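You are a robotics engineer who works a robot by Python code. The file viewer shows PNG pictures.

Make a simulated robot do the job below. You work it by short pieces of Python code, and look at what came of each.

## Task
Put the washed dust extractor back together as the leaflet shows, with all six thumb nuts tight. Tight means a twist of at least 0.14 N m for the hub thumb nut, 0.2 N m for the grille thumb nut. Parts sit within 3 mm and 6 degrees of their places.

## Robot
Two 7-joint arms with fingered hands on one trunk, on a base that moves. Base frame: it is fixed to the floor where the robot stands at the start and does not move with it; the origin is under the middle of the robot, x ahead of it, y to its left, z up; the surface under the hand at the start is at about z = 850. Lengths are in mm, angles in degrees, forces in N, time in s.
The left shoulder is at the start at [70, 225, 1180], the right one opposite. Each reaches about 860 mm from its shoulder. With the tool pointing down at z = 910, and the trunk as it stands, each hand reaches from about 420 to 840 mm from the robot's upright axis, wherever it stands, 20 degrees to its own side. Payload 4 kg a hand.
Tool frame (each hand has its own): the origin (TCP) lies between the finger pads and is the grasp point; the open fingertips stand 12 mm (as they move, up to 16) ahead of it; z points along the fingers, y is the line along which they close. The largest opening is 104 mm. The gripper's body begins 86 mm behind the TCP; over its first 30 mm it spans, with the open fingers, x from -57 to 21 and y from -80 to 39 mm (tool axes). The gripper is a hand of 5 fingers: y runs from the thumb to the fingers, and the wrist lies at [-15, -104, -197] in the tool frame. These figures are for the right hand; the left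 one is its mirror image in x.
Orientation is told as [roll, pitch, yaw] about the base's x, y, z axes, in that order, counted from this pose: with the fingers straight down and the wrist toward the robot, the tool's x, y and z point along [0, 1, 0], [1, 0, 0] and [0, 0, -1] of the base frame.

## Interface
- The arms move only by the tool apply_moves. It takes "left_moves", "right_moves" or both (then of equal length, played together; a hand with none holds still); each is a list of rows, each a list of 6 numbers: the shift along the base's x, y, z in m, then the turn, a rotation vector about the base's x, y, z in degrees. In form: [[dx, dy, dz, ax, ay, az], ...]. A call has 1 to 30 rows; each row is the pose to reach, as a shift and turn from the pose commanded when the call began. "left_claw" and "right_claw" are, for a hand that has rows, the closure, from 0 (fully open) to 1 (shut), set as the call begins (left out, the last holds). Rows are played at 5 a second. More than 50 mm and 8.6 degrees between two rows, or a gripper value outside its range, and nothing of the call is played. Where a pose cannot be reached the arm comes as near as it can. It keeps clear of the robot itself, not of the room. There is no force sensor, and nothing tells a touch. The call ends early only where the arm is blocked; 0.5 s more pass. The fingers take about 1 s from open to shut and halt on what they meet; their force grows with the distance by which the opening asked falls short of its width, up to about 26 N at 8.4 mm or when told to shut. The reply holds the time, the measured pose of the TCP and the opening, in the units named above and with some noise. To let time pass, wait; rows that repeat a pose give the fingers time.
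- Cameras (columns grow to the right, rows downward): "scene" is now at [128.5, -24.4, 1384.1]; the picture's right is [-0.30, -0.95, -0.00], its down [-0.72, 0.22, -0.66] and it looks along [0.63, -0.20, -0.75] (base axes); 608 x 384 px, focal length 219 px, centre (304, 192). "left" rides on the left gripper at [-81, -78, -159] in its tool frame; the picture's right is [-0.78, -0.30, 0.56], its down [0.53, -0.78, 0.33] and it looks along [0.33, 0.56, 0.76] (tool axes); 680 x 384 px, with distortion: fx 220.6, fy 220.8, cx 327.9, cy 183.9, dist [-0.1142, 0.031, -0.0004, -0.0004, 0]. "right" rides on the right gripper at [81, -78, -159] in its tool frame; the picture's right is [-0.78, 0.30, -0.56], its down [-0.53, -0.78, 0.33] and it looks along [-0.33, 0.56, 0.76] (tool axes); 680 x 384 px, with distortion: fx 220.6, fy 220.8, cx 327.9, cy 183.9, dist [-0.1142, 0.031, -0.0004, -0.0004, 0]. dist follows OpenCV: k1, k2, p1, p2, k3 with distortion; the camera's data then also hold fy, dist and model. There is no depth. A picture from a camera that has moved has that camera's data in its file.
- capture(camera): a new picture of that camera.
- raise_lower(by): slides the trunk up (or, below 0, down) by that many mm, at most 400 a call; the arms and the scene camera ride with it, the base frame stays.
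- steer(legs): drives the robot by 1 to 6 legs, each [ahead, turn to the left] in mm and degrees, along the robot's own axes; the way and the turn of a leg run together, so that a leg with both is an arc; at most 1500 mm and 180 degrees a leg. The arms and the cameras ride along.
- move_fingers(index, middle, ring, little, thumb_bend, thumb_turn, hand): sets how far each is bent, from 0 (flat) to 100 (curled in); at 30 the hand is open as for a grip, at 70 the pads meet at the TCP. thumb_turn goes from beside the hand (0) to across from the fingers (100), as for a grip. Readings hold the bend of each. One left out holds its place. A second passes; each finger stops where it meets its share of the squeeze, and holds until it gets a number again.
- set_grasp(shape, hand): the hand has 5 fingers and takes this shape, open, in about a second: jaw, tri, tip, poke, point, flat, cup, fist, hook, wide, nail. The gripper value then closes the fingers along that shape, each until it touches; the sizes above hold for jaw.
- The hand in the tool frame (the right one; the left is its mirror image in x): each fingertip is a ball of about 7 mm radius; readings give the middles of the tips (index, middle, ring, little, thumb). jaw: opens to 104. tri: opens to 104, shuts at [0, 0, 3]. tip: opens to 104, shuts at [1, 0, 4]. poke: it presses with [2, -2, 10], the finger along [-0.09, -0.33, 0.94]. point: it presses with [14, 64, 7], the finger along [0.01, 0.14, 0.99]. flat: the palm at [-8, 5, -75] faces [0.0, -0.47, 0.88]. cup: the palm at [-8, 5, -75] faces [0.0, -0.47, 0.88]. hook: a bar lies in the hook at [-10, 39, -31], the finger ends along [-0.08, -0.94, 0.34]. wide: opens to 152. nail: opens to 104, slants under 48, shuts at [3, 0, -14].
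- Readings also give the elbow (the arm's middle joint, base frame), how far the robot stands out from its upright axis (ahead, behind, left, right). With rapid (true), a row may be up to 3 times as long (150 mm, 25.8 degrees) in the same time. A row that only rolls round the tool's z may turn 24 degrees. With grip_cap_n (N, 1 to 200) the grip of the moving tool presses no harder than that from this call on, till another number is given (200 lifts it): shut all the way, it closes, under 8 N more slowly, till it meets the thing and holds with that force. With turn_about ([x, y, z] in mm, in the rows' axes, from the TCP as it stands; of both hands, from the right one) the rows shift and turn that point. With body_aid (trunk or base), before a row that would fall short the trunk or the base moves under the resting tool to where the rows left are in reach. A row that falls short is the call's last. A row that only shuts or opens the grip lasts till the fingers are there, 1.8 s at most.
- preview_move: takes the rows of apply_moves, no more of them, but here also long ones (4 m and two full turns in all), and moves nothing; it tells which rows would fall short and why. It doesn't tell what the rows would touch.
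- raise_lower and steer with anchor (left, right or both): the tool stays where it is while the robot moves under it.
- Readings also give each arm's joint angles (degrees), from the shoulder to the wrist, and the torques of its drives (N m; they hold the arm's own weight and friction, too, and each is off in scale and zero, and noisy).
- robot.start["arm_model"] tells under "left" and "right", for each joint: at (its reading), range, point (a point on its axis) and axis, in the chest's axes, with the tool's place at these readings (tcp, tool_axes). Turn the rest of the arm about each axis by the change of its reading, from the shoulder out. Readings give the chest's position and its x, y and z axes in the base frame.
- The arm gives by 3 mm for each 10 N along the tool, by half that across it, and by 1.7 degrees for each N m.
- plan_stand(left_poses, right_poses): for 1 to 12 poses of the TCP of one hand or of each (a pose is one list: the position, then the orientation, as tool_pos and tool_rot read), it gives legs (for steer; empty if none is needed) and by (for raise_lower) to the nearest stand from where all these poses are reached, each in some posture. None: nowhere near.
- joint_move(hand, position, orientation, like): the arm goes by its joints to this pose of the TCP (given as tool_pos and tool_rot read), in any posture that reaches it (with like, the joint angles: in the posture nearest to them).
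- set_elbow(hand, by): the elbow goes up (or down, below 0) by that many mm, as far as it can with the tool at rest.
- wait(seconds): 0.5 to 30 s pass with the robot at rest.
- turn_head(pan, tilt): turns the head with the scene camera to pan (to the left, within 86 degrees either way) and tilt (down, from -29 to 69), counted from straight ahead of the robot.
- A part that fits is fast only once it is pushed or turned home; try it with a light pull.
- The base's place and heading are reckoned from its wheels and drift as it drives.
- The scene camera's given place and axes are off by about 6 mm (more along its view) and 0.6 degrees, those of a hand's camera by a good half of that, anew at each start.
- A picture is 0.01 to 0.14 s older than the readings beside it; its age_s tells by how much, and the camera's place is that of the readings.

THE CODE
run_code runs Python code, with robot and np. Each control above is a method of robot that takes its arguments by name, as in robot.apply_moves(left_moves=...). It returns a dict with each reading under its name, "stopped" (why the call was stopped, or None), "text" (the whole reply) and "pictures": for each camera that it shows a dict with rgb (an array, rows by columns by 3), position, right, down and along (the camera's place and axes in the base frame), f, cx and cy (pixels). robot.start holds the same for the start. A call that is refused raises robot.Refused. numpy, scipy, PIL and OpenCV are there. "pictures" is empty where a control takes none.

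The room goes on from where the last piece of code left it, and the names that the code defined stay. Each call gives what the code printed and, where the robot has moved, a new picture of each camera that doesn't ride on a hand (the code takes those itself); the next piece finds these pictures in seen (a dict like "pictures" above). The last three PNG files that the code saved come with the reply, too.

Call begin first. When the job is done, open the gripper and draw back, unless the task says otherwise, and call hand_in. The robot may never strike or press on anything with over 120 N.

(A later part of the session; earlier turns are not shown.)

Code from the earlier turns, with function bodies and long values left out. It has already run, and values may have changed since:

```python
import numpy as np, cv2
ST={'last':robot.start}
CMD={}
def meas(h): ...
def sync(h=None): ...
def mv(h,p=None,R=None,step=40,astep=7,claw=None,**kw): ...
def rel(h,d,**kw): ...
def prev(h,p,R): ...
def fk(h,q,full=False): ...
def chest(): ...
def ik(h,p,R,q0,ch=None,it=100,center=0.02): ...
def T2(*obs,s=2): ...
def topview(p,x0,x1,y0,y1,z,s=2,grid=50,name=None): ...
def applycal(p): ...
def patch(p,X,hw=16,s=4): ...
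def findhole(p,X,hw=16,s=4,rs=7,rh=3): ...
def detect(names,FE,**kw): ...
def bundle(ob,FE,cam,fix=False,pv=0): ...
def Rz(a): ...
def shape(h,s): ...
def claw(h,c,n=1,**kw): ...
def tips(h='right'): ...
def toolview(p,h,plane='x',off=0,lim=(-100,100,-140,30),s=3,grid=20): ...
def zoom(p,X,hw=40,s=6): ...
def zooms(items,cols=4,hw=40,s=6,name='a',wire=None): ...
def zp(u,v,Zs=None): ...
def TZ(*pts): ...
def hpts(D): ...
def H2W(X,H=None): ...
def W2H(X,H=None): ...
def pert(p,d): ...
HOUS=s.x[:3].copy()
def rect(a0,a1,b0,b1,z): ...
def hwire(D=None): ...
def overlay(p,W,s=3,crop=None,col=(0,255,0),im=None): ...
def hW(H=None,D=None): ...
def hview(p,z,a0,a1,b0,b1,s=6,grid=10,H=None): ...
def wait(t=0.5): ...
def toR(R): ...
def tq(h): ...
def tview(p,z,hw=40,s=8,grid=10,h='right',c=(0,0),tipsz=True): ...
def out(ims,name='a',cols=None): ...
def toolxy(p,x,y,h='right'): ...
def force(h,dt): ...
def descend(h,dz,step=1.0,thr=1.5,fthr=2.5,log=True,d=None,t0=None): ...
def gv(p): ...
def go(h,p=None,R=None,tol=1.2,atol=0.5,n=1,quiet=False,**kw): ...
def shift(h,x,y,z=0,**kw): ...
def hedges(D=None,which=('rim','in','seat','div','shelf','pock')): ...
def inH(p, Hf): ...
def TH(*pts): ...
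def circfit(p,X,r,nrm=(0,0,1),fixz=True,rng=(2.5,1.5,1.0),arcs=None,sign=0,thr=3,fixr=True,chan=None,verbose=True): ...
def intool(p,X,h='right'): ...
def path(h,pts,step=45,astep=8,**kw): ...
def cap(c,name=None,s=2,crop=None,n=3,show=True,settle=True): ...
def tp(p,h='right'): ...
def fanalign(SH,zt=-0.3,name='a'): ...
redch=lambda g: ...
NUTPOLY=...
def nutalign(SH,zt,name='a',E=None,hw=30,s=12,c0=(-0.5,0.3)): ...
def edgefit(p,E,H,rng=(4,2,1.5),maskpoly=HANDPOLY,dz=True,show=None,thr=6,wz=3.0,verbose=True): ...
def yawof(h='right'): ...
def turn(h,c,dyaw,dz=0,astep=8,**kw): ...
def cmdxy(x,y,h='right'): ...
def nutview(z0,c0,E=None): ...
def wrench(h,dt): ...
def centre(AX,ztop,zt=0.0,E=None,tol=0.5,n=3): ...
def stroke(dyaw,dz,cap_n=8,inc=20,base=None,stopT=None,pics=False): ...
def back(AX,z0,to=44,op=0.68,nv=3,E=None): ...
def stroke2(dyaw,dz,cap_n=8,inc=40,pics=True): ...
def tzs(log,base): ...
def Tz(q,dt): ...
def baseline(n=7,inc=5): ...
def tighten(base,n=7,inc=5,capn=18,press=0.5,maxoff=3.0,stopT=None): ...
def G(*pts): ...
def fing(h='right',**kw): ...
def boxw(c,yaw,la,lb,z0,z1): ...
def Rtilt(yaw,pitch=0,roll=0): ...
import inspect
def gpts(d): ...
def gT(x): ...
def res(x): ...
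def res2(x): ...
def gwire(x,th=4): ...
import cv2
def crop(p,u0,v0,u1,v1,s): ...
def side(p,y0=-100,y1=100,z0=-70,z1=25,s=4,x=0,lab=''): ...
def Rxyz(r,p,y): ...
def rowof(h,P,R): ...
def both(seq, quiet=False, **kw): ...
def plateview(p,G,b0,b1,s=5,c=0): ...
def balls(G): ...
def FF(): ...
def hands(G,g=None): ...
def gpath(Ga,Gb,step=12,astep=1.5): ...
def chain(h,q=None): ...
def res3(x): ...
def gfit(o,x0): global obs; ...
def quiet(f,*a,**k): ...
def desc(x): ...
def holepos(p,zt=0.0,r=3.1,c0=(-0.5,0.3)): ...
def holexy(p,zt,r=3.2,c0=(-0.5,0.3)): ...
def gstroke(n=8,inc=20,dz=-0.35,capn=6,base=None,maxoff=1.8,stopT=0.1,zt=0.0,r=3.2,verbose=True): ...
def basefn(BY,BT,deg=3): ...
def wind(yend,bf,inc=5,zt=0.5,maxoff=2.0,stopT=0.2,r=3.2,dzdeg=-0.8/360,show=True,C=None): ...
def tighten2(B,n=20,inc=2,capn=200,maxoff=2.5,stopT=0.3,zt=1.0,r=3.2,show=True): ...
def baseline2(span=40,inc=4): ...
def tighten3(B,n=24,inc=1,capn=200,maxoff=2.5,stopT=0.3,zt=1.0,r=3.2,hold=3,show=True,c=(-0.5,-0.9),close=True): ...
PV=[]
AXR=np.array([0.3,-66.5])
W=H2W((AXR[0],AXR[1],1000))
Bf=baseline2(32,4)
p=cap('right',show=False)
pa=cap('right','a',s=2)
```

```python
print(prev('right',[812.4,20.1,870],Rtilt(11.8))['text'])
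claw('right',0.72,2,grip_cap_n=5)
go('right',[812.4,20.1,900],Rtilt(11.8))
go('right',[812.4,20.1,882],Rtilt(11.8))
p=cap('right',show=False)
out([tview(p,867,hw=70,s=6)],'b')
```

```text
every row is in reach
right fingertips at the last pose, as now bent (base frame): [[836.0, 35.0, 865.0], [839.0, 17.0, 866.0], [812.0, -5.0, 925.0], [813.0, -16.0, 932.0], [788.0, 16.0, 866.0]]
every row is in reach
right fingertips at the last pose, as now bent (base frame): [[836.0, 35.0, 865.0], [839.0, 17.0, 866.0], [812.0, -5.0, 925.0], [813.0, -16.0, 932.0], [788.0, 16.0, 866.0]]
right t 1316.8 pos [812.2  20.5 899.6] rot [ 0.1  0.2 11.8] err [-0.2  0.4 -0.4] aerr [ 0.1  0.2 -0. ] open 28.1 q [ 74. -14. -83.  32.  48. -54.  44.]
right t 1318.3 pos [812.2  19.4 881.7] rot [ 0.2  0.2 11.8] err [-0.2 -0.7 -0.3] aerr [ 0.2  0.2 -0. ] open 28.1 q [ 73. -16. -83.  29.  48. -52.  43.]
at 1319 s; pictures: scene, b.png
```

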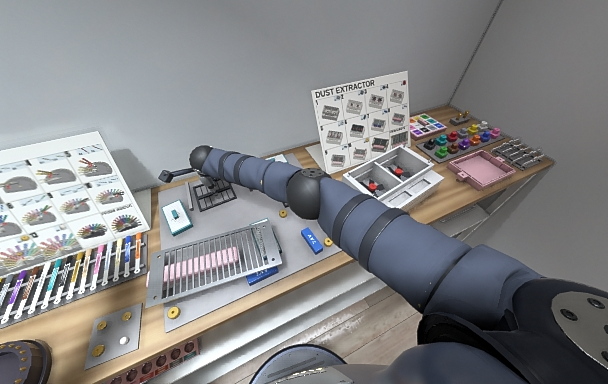

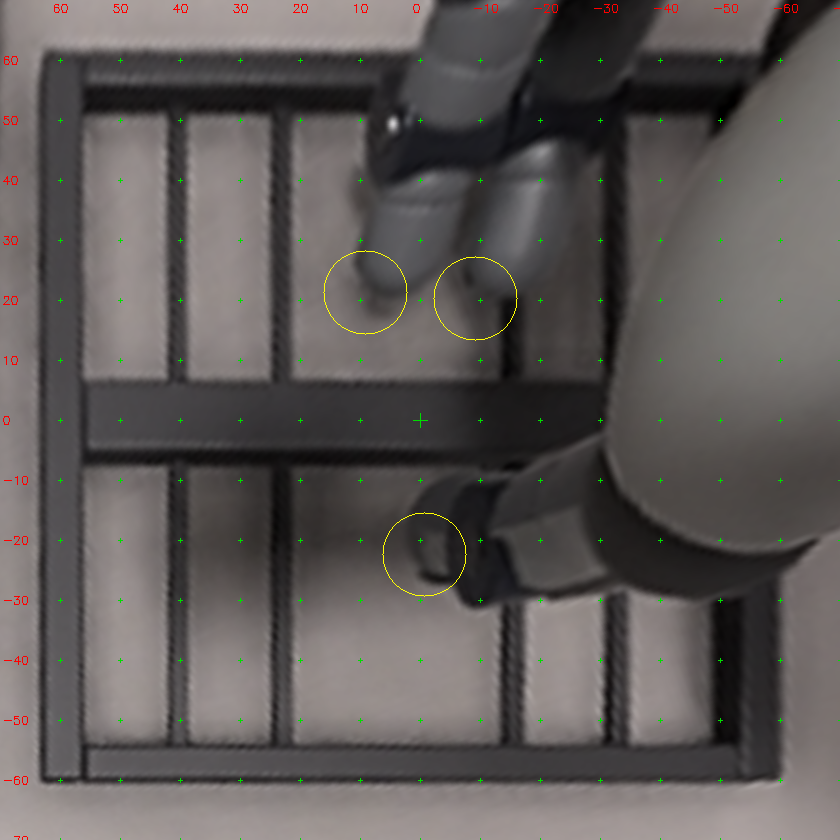

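```python
shift('right',1.6,0.7,-7)
descend('right',8,step=1.0,thr=4,fthr=2.5)
rel('right',[0,0,0.6])
claw('right',1.0,4,grip_cap_n=5)
tips()
rel('right',[0,0,20],step=5)
p=cap('right',show=False)
P=meas('right')[0]
out([tview(p,P[2]-3.5,hw=70,s=6)],'b'); tips()
```

```text
right t 1319.5 pos [813.2  20.1 875.7] rot [ 0.2  0.3 11.8] err [ 0.4 -1.7  0.7] aerr [ 0.1  0.3 -0. ] open 28.1 q [ 72. -17. -83.  27.  48. -50.  42.]
p [813.1  20.3 874.4] e [-0.1  0.2 -0.3] F [0.4 0.1 0.2] op 28.1
p [813.1  20.  874.2] e [-0.1 -0.1  0.5] F [ 0.4  0.2 -0.3] op 28.1
p [813.3  20.4 871.3] e [ 0.1  0.3 -1.4] F [ 0.1 -0.4 -0.1] op 28.1
p [813.1  20.  872.5] e [-0.1 -0.1  0.8] F [-0.8 -0.4  0.5] op 28.1
p [813.3  19.9 872.4] e [ 0.1 -0.2  1.7] F [ 0.3 -0.2 -0.2] op 28.1
p [812.9  19.9 870. ] e [-0.3 -0.2  0.3] F [0.4 0.4 2.3] op 28.1
p [812.7  19.7 869.5] e [-0.5 -0.4  0.8] F [-0.2 -0.4  3. ] op 31.5
contact at [812.7  19.7 869.5] F [-0.2 -0.4  3. ] e [-0.5 -0.4  0.8]
right t 1323.4 pos [812.4  19.9 869.9] rot [ 0.2  0.3 11.8] err [-0.4 -1.9  1.3] aerr [ 0.1  0.3 -0. ] open 29.1 q [ 72. -17. -83.  25.  48. -49.  42.]
tri open 8.8 bend [67.0, 67.0, 99.0, 100.0, 66.0, 100.0] tips [[8.0, 11.1, 4.3], [-8.8, 10.3, 4.2], [-25.0, -6.5, -61.7], [-35.8, -7.6, -67.3], [-0.4, -12.8, 2.5]]
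right t 1326.5 pos [813.6  19.8 887.9] rot [ 0.2  0.2 11.8] err [ 0.8 -2.  -0.7] aerr [ 0.2  0.2 -0. ] open 8.7 q [ 74. -16. -85.  29.  49. -51.  44.]
tri open 8.7 bend [67.0, 67.0, 100.0, 100.0, 66.0, 100.0] tips [[8.0, 11.1, 4.3], [-8.2, 10.6, 3.6], [-24.8, -5.6, -62.7], [-36.7, -5.6, -68.8], [-0.2, -12.5, 2.5]]
at 1327 s; pictures: scene, b.png
```

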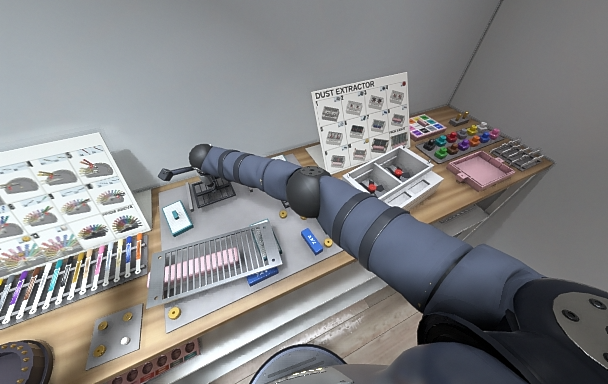

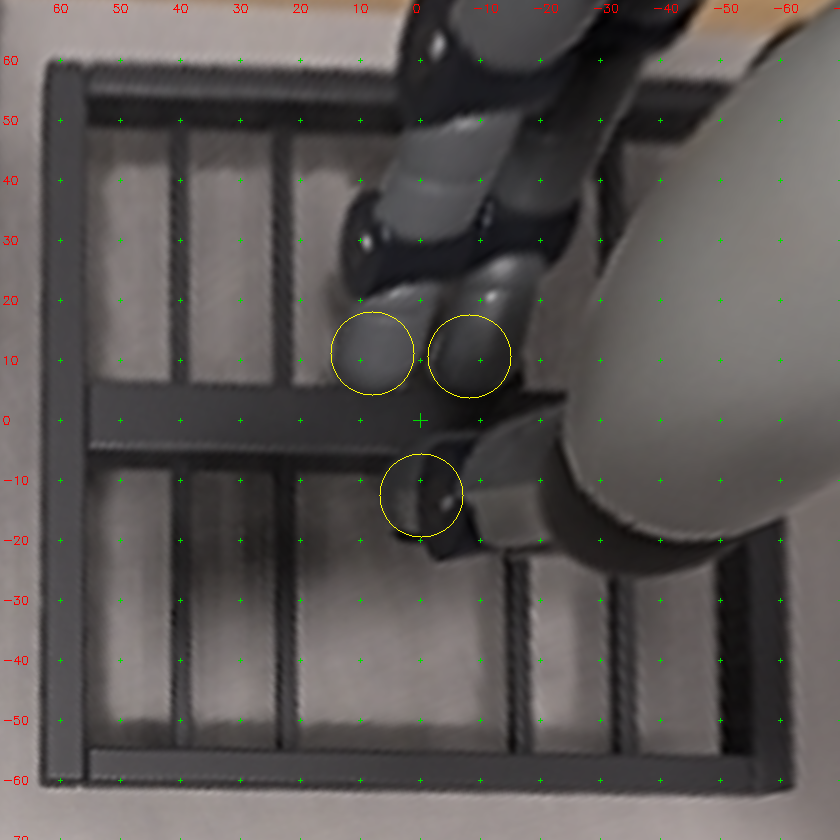

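```python
mv('right',[790,0,960],Rtilt(11.8),step=25)
mv('right',[720,-200,1010],Rtilt(-20),step=35,astep=5)
W=H2W((0,-65.8,1000))
mv('right',[W[0],W[1],1005],Rtilt(-72),step=35,astep=5)
mv('right',[W[0],W[1],968],Rtilt(-72),step=15)
p=cap('right','a',s=2); Hf=edgefit(p,hedges(),HOUS,maskpoly=NUTPOLY)
P=meas('right')[0]
out([tview(p,P[2]-3.5,hw=80,s=6),tview(p,946.2,hw=80,s=6)],'b'); tips()
print(intool(p,H2W((0,-65.8,946),Hf)))
```

```text
right t 1328.5 pos [790.4  -3.1 961.5] rot [-0.2  0.1 11.9] err [ 0.4 -3.1  1.5] aerr [-0.2  0.1  0.1] open 8.9 q [ 80.  -3. -85.  55.  50. -64.  52.]
right t 1330.4 pos [ 720.1 -201.4 1010.3] rot [  0.1   0.3 -19.8] err [ 0.1 -1.4  0.3] aerr [0.2 0.2 0.2] open 8.8 q [ 82.  27. -82.  96.  46. -92.  86.]
right t 1334.1 pos [ 684.8 -625.2 1005.7] rot [  0.    0.1 -72.1] err [ 0.5 -2.9  0.7] aerr [ 0.1  0.  -0.1] open 8.8 q [ 78.  65. -78.  85.  48. -92.  91.]
right t 1335.1 pos [ 682.5 -623.7  969. ] rot [  0.    0.1 -72.1] err [-1.8 -1.4  1. ] aerr [ 0.1  0.  -0.1] open 8.8 q [ 74.  64. -78.  84.  46. -88.  93.]
fit [662.4, -559.51, 17.65, 1.31] n 327 inl 235 med 0.25
tri open 8.8 bend [68.0, 68.0, 100.0, 100.0, 66.0, 100.0] tips [[7.3, 10.2, 4.6], [-8.9, 10.6, 3.7], [-24.7, -5.2, -63.9], [-36.7, -5.6, -68.8], [0.2, -12.8, 3.2]]
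[ -0.5  -2.1 -23.2]
at 1336 s; pictures: scene, a.png, b.png
```

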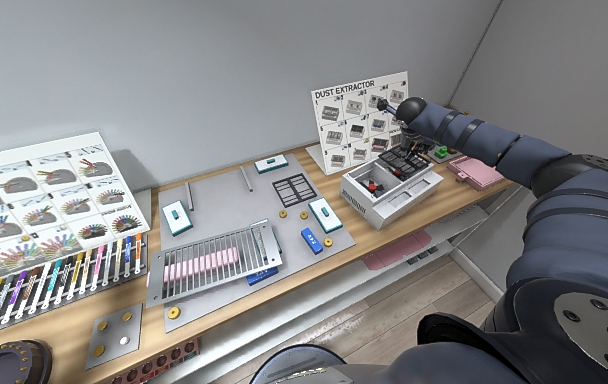

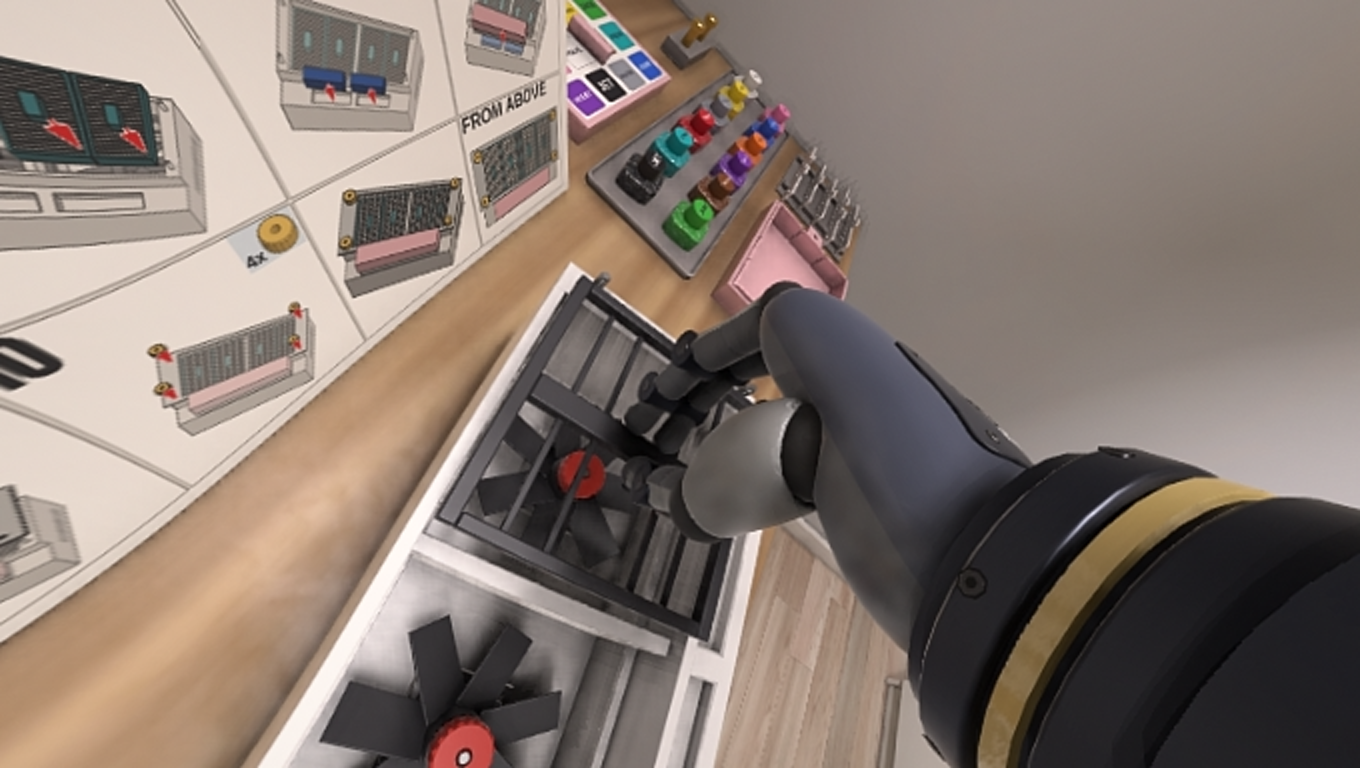

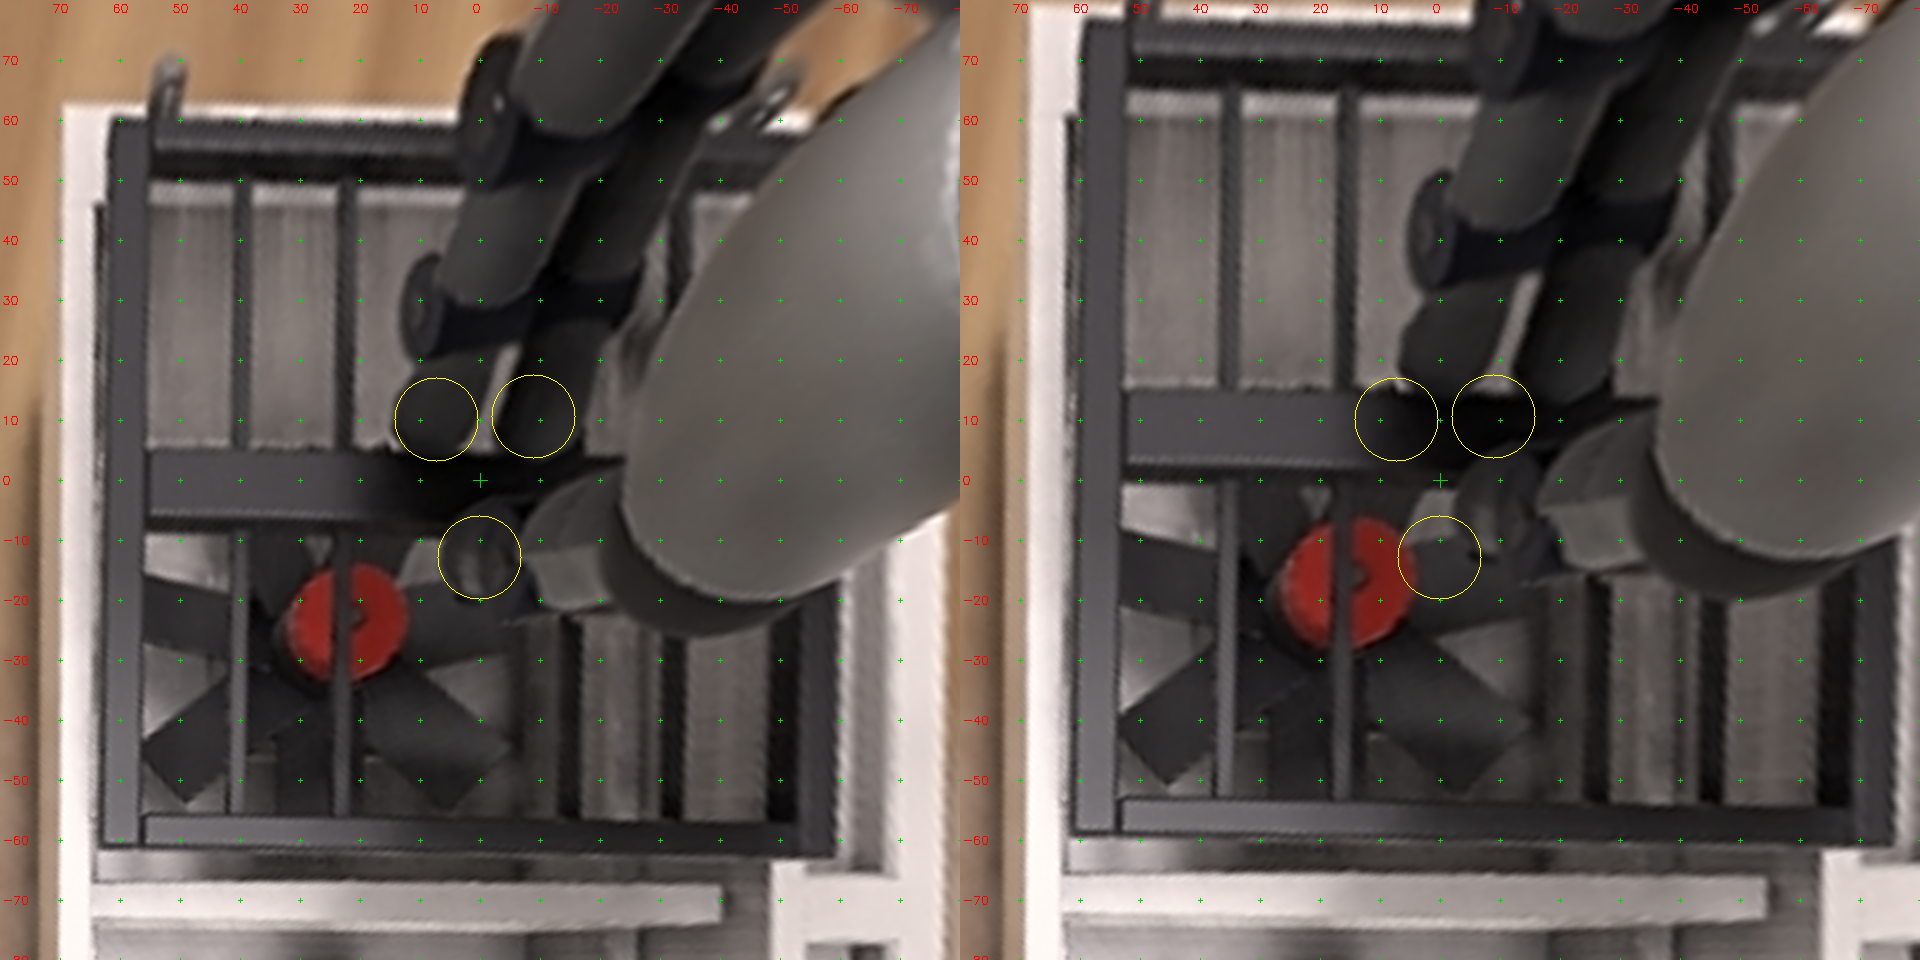

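```python
def wellcheck(ab,zt,part,z=946,show=True,name='b',hw=80,s=6,E=None):
    p=cap('right',show=False); Hf=quiet(edgefit,p,E or hedges(),HOUS,maskpoly=NUTPOLY); p['Hf']=Hf
    c=np.array(intool(p,H2W((ab[0],ab[1],z),Hf)))
    P=tp(p); d=c[:2]-np.array(part)
    print('fit',np.round(Hf,1),'target in tool',np.round(c,1),'d',np.round(d,1),'tcp z',round(P[2],1),'yaw rel',round(p['read']['right_tool_rot'][2]-Hf[2],2))
    if show: out([tview(p,P[2]+zt,hw=hw,s=s)],name)
    return d,p
turn('right',cmdxy(0,0),0.55)
shift('right',-1.8,-0.9,-8)
d,p=wellcheck((0,-65.8),-3.5,(1.3,-1.1),show=False)
shift('right',0.7*d[0],0.7*d[1],-2)
d,p=wellcheck((0,-65.8),-3.5,(1.3,-1.1))
```

```text
right t 1336.5 pos [ 682.  -624.1  960.8] rot [  0.    0.  -71.5] err [-0.3 -2.1  0.8] aerr [ 0.  0. -0.] open 8.8 q [ 73.  64. -78.  85.  46. -87.  94.]
fit [ 663.5 -560.1   17.8    1. ] target in tool [  1.4  -1.  -14.8] d [0.1 0.1] tcp z 960.8 yaw rel -89.27
right t 1337.5 pos [ 683.6 -623.7  959.9] rot [  0.    0.  -71.5] err [ 1.2 -1.7  1.9] aerr [ 0.  0. -0.] open 8.8 q [ 73.  64. -78.  85.  46. -87.  94.]
fit [ 664.1 -560.1   17.7    1.3] target in tool [  1.2  -0.9 -13.4] d [-0.1  0.2] tcp z 959.4 yaw rel -89.27
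at 1338 s; pictures: scene, b.png
```

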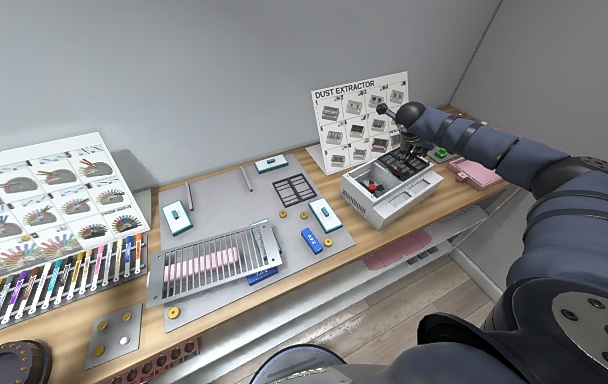

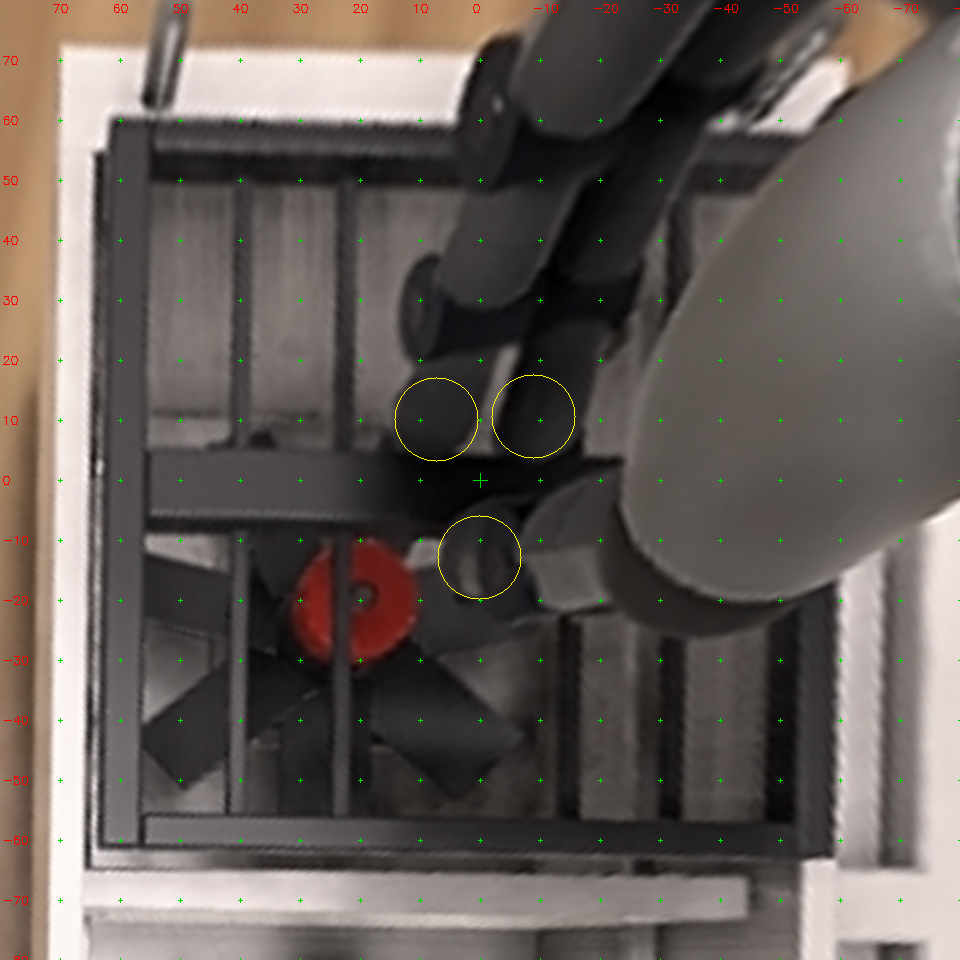

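```python
def lower(ab,zt,part,zs,gain=0.6,fthr=3.0,hw=80,s=3,E=None,name='b',corr=True):
    ims=[]; d=np.zeros(2); T0=np.array(tq('right'))
    for dz in zs:
        quiet(shift,'right',gain*d[0]*corr,gain*d[1]*corr,dz,step=4)
        F=force('right',np.array(tq('right'))-T0)
        print('F',np.round(F,1),'cmd',round(CMD['right'][0][2],1),'op',ST['last']['right_opening'],end=' ')
        d,p=wellcheck(ab,zt,part,show=False,E=E); d=np.clip(d,-1.5,1.5)
        ims.append(tview(p,tp(p)[2]+zt,hw=hw,s=s,tipsz=False))
        if F[2]>fthr: print('force');break
    out(ims[-8:],name,cols=4)
    return p
p=lower((0,-65.8),-3.5,(1.3,-1.1),[-3,-3,-4,-4,-4,-4,-5,-5])
```

```text
F [0.  0.5 1.1] cmd 955.0 op 8.8 fit [ 663.4 -560.2   17.7    1.1] target in tool [ 1.4 -0.6 -9.2] d [0.1 0.5] tcp z 955.2 yaw rel -89.28
F [-0.6  0.2  0.8] cmd 952.0 op 8.8 fit [ 664.4 -559.5   17.7    1.2] target in tool [ 1.1 -0.7 -6.2] d [-0.2  0.4] tcp z 952.2 yaw rel -89.25
F [-0.4 -0.   0.5] cmd 948.0 op 8.8 fit [ 662.9 -560.2   17.7    1.1] target in tool [ 1.1  0.  -2.2] d [-0.2  1.1] tcp z 948.2 yaw rel -89.25
F [0.2 0.2 0.6] cmd 944.0 op 0.2 fit [ 663.2 -560.7   17.7    1.6] target in tool [ 1.1 -1.4  1.3] d [-0.2 -0.3] tcp z 944.7 yaw rel -89.24
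F [-0.6 -0.   0.8] cmd 940.0 op 0.2 fit [ 663.  -559.9   17.7    1.7] target in tool [ 1.5 -1.6  4.7] d [ 0.2 -0.5] tcp z 941.3 yaw rel -89.28
F [0.4 0.2 0.3] cmd 936.0 op 0.2 fit [ 663.2 -560.1   17.7    1.5] target in tool [ 1.5 -1.   9.3] d [0.2 0.1] tcp z 936.7 yaw rel -89.27
F [-0.6  0.3  1.4] cmd 931.0 op 0.2 fit [ 663.4 -560.1   17.7    1.2] target in tool [ 1.2 -1.  14.5] d [-0.1  0.1] tcp z 931.5 yaw rel -89.26
F [-1.1  0.5  3.8] cmd 926.0 op 0.2 fit [ 662.9 -560.4   17.7    1.2] target in tool [ 1.4 -1.2 18.9] d [ 0.1 -0.1] tcp z 927.1 yaw rel -89.28
force
at 1348 s; pictures: scene, b.png
```

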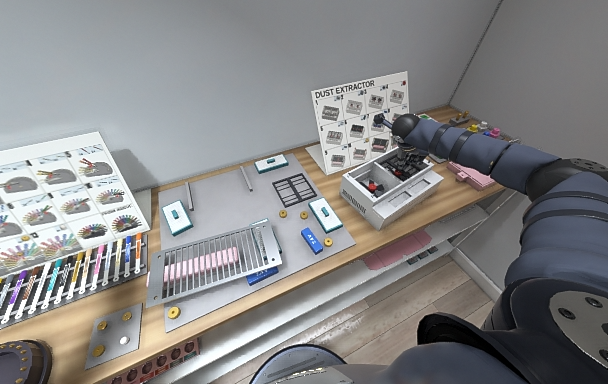

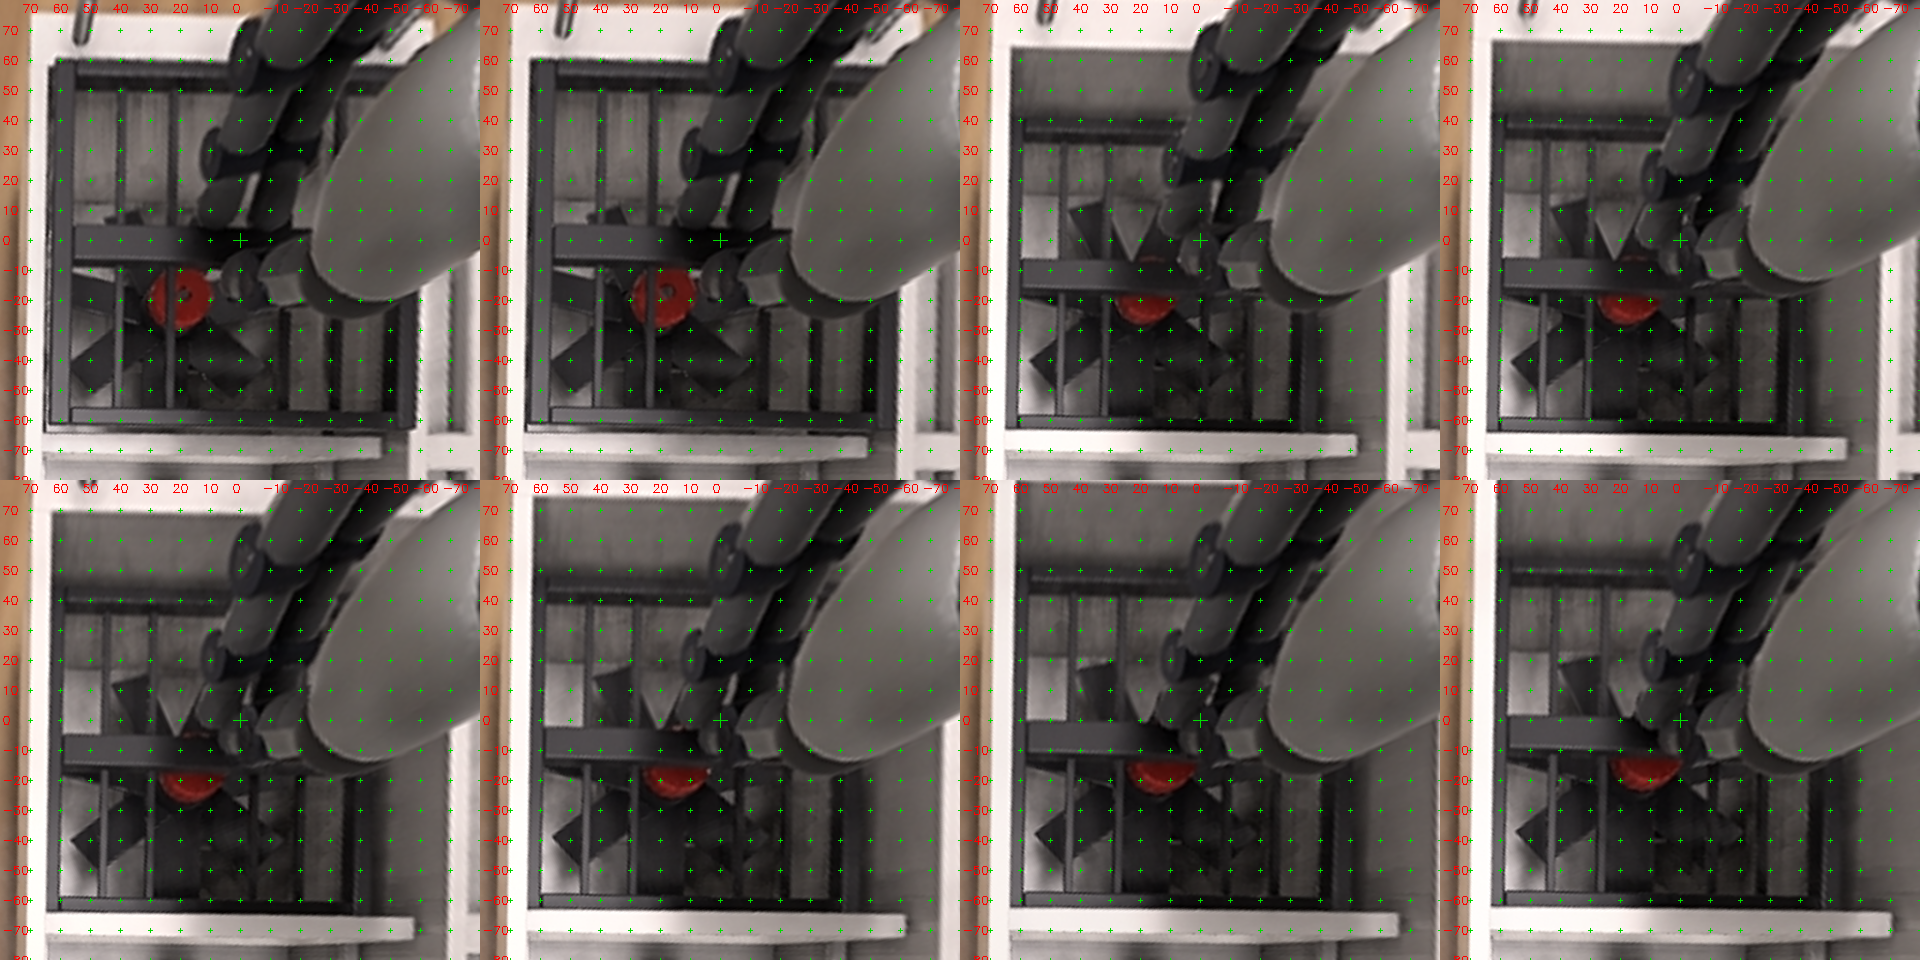

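```python
rel('right',[0,0,60],step=20)
W=H2W((20,-150,1000))
mv('right',[W[0],W[1],1000],Rtilt(0))
p=cap('right',show=False); Hf=edgefit(p,hedges(),HOUS,maskpoly=NUTPOLY)
im=hview(p,916.4,-75,75,-140,10,s=6,H=Hf)
out([im],'b')
```

```text
right t 1349.1 pos [ 681.1 -624.1  986.6] rot [  0.    0.  -71.5] err [-1.5 -1.3  0.6] aerr [ 0.  0. -0.] open 0.2 q [ 76.  65. -78.  86.  47. -90.  92.]
right t 1352.3 pos [ 729.3 -700.  1001.6] rot [-0.1  0.3  0. ] err [ 0.5 -3.5  1.6] aerr [-0.1  0.3  0. ] open 0.2 q [ 77.  66. -73.  54.  93. -56. -17.]
fit [664.19, -559.17, 17.5, 1.63] n 458 inl 403 med 0.17
at 1353 s; pictures: scene, b.png
```

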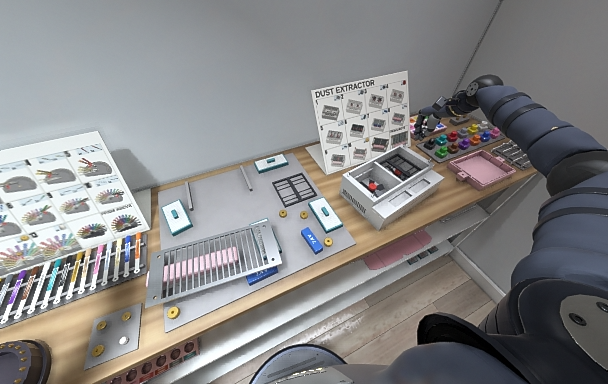

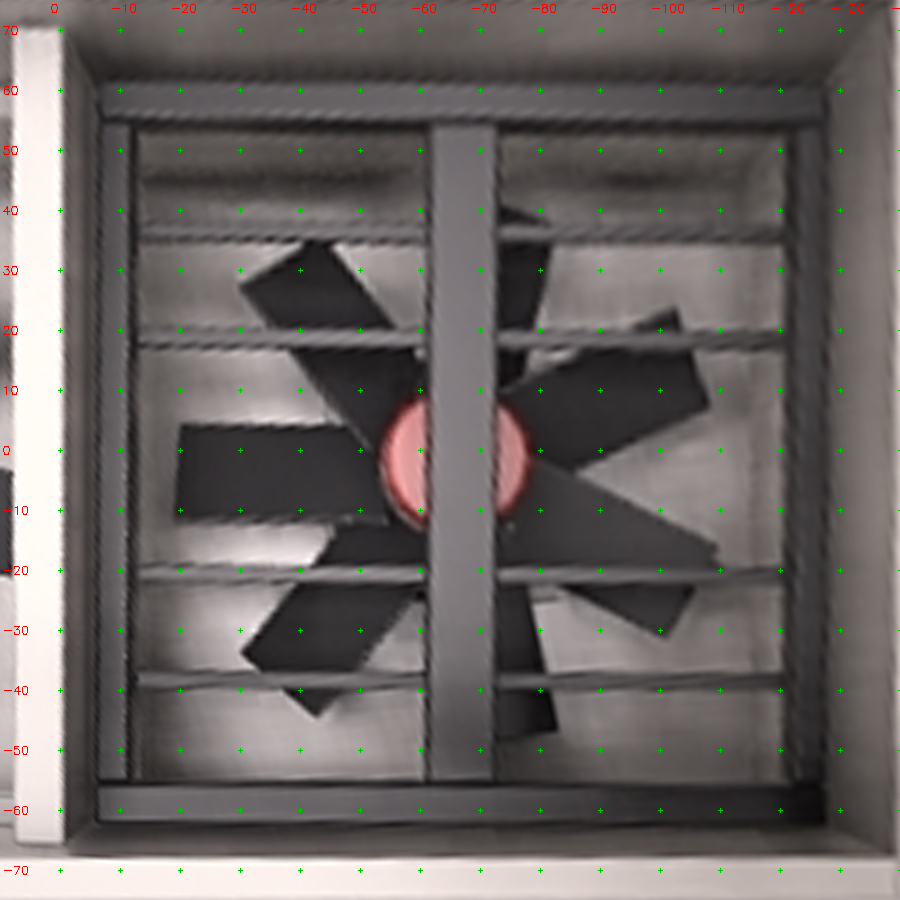

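```python
claw('right',0.72,1,grip_cap_n=7)
mv('right',[690,-450,1020],Rtilt(-40))
mv('right',[745,-255,990],Rtilt(-85))
mv('right',[745,-255,905],Rtilt(-85))
p=cap('right',show=False)
out([tview(p,867,hw=80,s=6)],'b')
```

```text
right t 1356.0 pos [ 691.1 -454.6 1021. ] rot [  0.    0.  -40.1] err [ 1.1 -4.6  1. ] aerr [ 0.   0.  -0.1] open 29.0 q [ 78.  59. -76. 104.  48. -91.  82.]
right t 1357.8 pos [ 746.1 -256.6  990.5] rot [ -0.1   0.2 -85.3] err [ 1.1 -1.6  0.5] aerr [ 0.2  0.1 -0.3] open 29.0 q [  82.   13.  -83.   64.   53. -116.  128.]
right t 1358.8 pos [ 745.7 -256.3  905.7] rot [  0.    0.2 -85.1] err [ 0.7 -1.3  0.7] aerr [ 0.2  0.  -0.1] open 29.0 q [  80.   11.  -95.   59.   58. -104.  133.]
at 1359 s; pictures: scene, b.png
```

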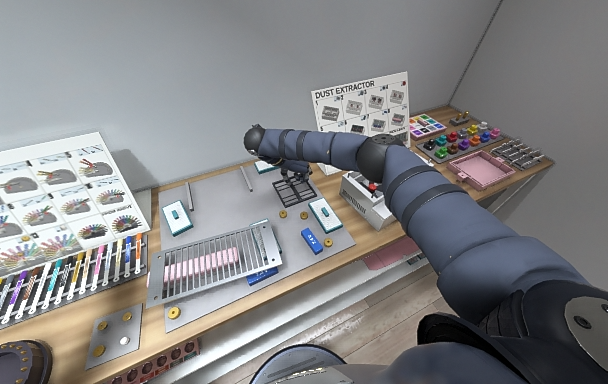

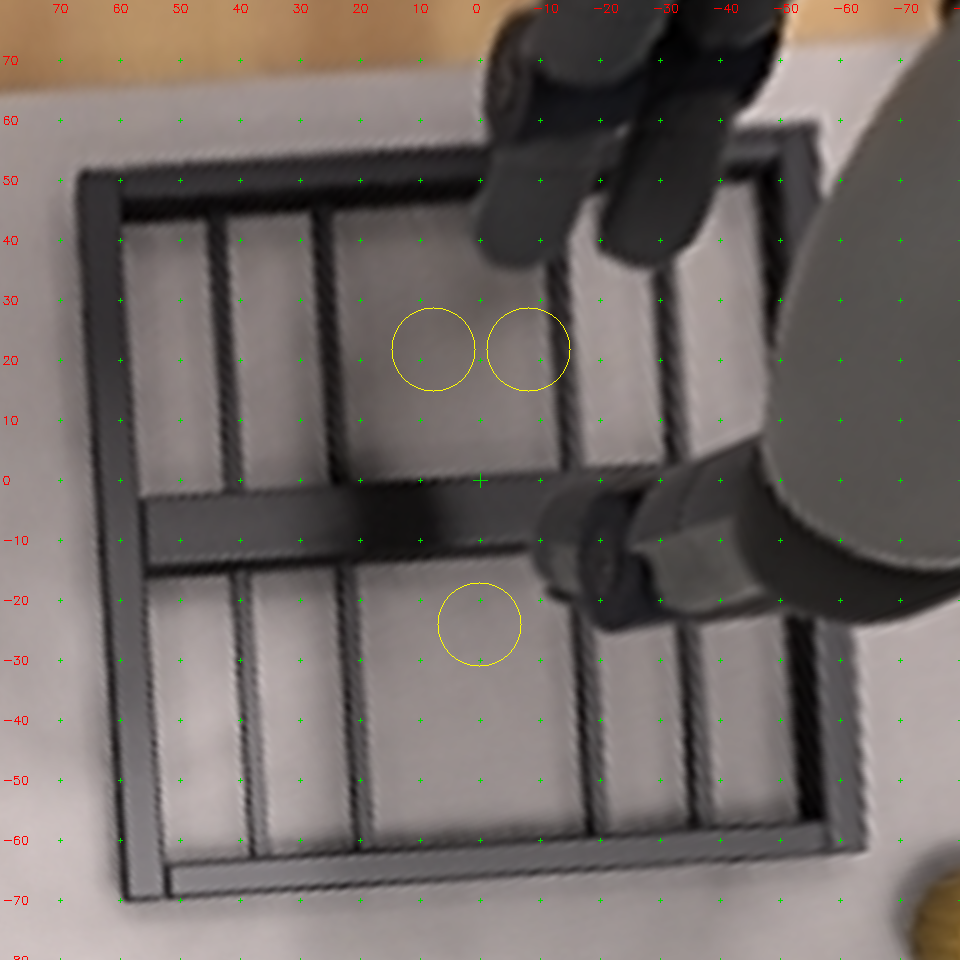

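```python
shift('right',1.5,-5.0,-22)
turn('right',cmdxy(0,0),3.8)
p=cap('right',show=False); v0=tview(p,867,hw=70,s=6)
out([v0],'a')
```

```text
right t 1359.9 pos [ 746.6 -250.7  882.2] rot [ -0.1   0.3 -85.1] err [ 0.5 -0.8 -0.8] aerr [ 0.3  0.1 -0.1] open 29.0 q [  77.    9.  -95.   55.   57. -102.  133.]
at 1361 s; pictures: scene, a.png
```

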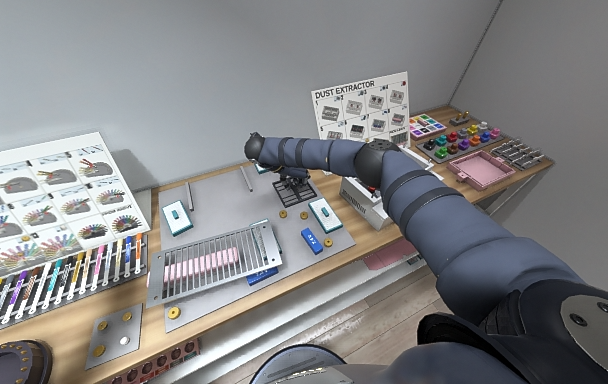

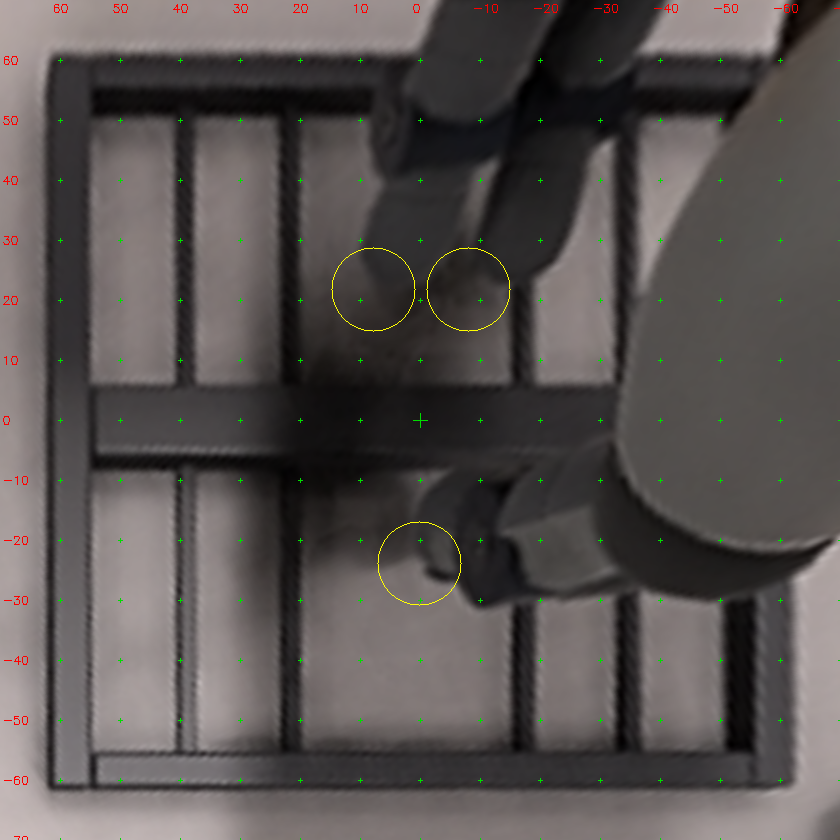

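```python
rel('right',[0,0,-8])
descend('right',8,step=1.0,thr=4,fthr=3.0,log=False)
claw('right',1.0,4,grip_cap_n=7)
tips()
rel('right',[0,0,24],step=6)
p=cap('right',show=False,n=1); v0=tview(p,tp(p)[2]-3.5,hw=70,s=6)
W=H2W((0,66.2,1000))
path('right',[(np.array([735,-270,1000]),[0,0,-80]),(np.array([W[0],W[1],1000]),[0,0,-72.5]),(np.array([W[0],W[1],962]),[0,0,-72.5])],step=30)
d,p=wellcheck((0,66.2),-3.5,(0,-1),show=False)
out([v0,tview(p,tp(p)[2]-3.5,hw=70,s=6)],'b'); tips()
```

```text
right t 1361.7 pos [ 747.5 -251.2  876.9] rot [ -0.1   0.3 -81.4] err [ 1.4 -1.3  1.9] aerr [ 0.3  0.1 -0.2] open 29.0 q [  77.   10.  -96.   58.   56. -101.  131.]
contact at [ 745.3 -252.3  870.6] F [ 0.  -0.7  5.8] e [-2.2 -1.1  1.7]
tri open 3.5 bend [68.0, 66.0, 95.0, 96.0, 69.0, 100.0] tips [[8.8, 8.7, 5.0], [-8.0, 12.1, 3.6], [-24.4, -7.0, -56.2], [-36.2, -7.7, -62.0], [0.1, -16.2, 5.7]]
right t 1368.4 pos [ 745.5 -252.6  889.9] rot [ -0.1   0.2 -81.2] err [-0.6 -2.7 -1.1] aerr [0.2 0.1 0. ] open 0.0 q [  79.   11.  -97.   59.   57. -102.  131.]
right t 1372.4 pos [ 644.2 -496.9  962.1] rot [  0.    0.2 -72.4] err [-0.2 -0.5  0.1] aerr [0.2 0.1 0.1] open 0.0 q [  97.   58. -111.  104.   58.  -93.  120.]
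fit [ 663.5 -559.7   17.6    1.4] target in tool [ -0.6  -0.9 -16.4] d [-0.6  0.1] tcp z 962.4 yaw rel -90.0
tri open 0.0 bend [70.0, 71.0, 100.0, 100.0, 70.0, 100.0] tips [[8.7, 2.7, 3.3], [-8.5, 4.8, 3.3], [-25.7, -4.2, -66.0], [-35.8, -5.9, -71.9], [0.0, -3.5, 3.1]]
at 1373 s; pictures: scene, b.png
```

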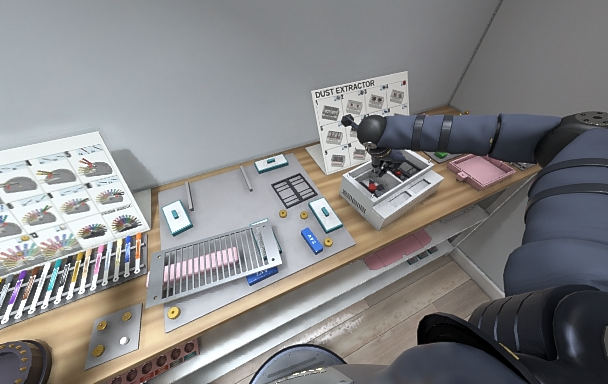

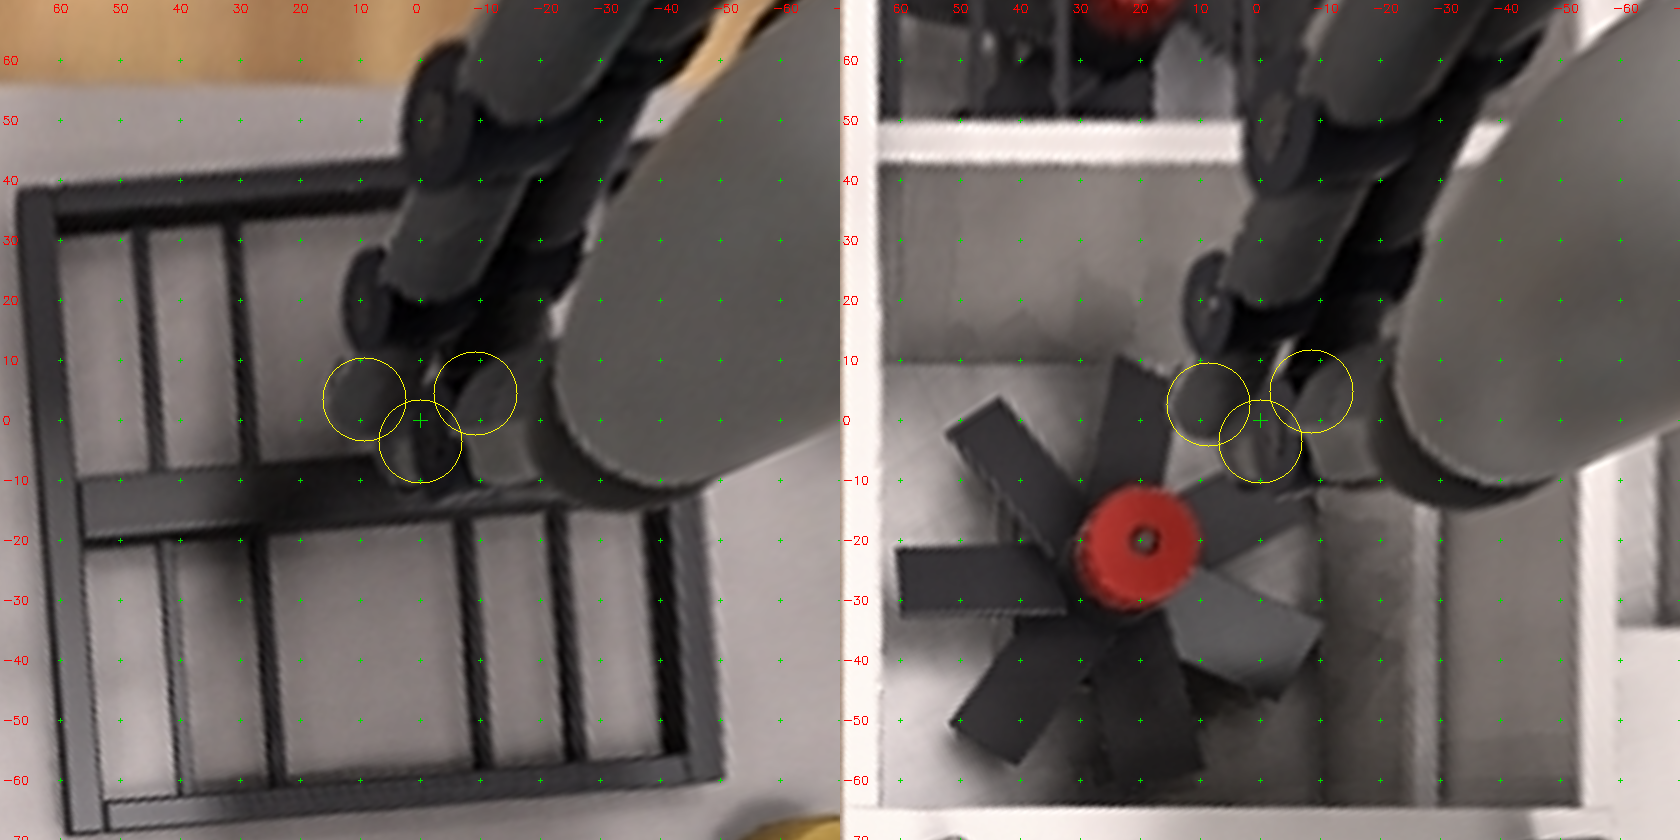

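```python
path('right',[(np.array([W[0],W[1],1005]),[0,0,-72.5]),(np.array([740,-260,1000]),[0,0,-77])])
claw('right',0.78,1,grip_cap_n=5)
mv('right',[746,-251,890],Rtilt(-77.3,-3))
p=cap('right',show=False); out([tview(p,867,hw=70,s=6)],'a'); tips()
```

```text
right t 1375.2 pos [ 737.8 -261.2 1000.6] rot [ -0.1   0.1 -76.8] err [-2.2 -1.2  0.6] aerr [0.1 0.1 0.2] open 0.0 q [  94.   16. -103.   72.   70. -105.  130.]
right t 1377.5 pos [ 746.1 -255.2  890.7] rot [ -0.3  -2.8 -77.3] err [ 0.1 -4.2  0.7] aerr [ 0.1  0.3 -0. ] open 22.7 q [  85.    9. -110.   61.   66.  -96.  133.]
tri open 22.7 bend [61.0, 62.0, 95.0, 96.0, 61.0, 100.0] tips [[9.4, 18.1, 4.2], [-9.2, 17.9, 3.8], [-25.0, -7.1, -55.7], [-35.6, -7.7, -62.4], [-0.2, -20.7, 3.7]]
at 1378 s; pictures: scene, a.png
```

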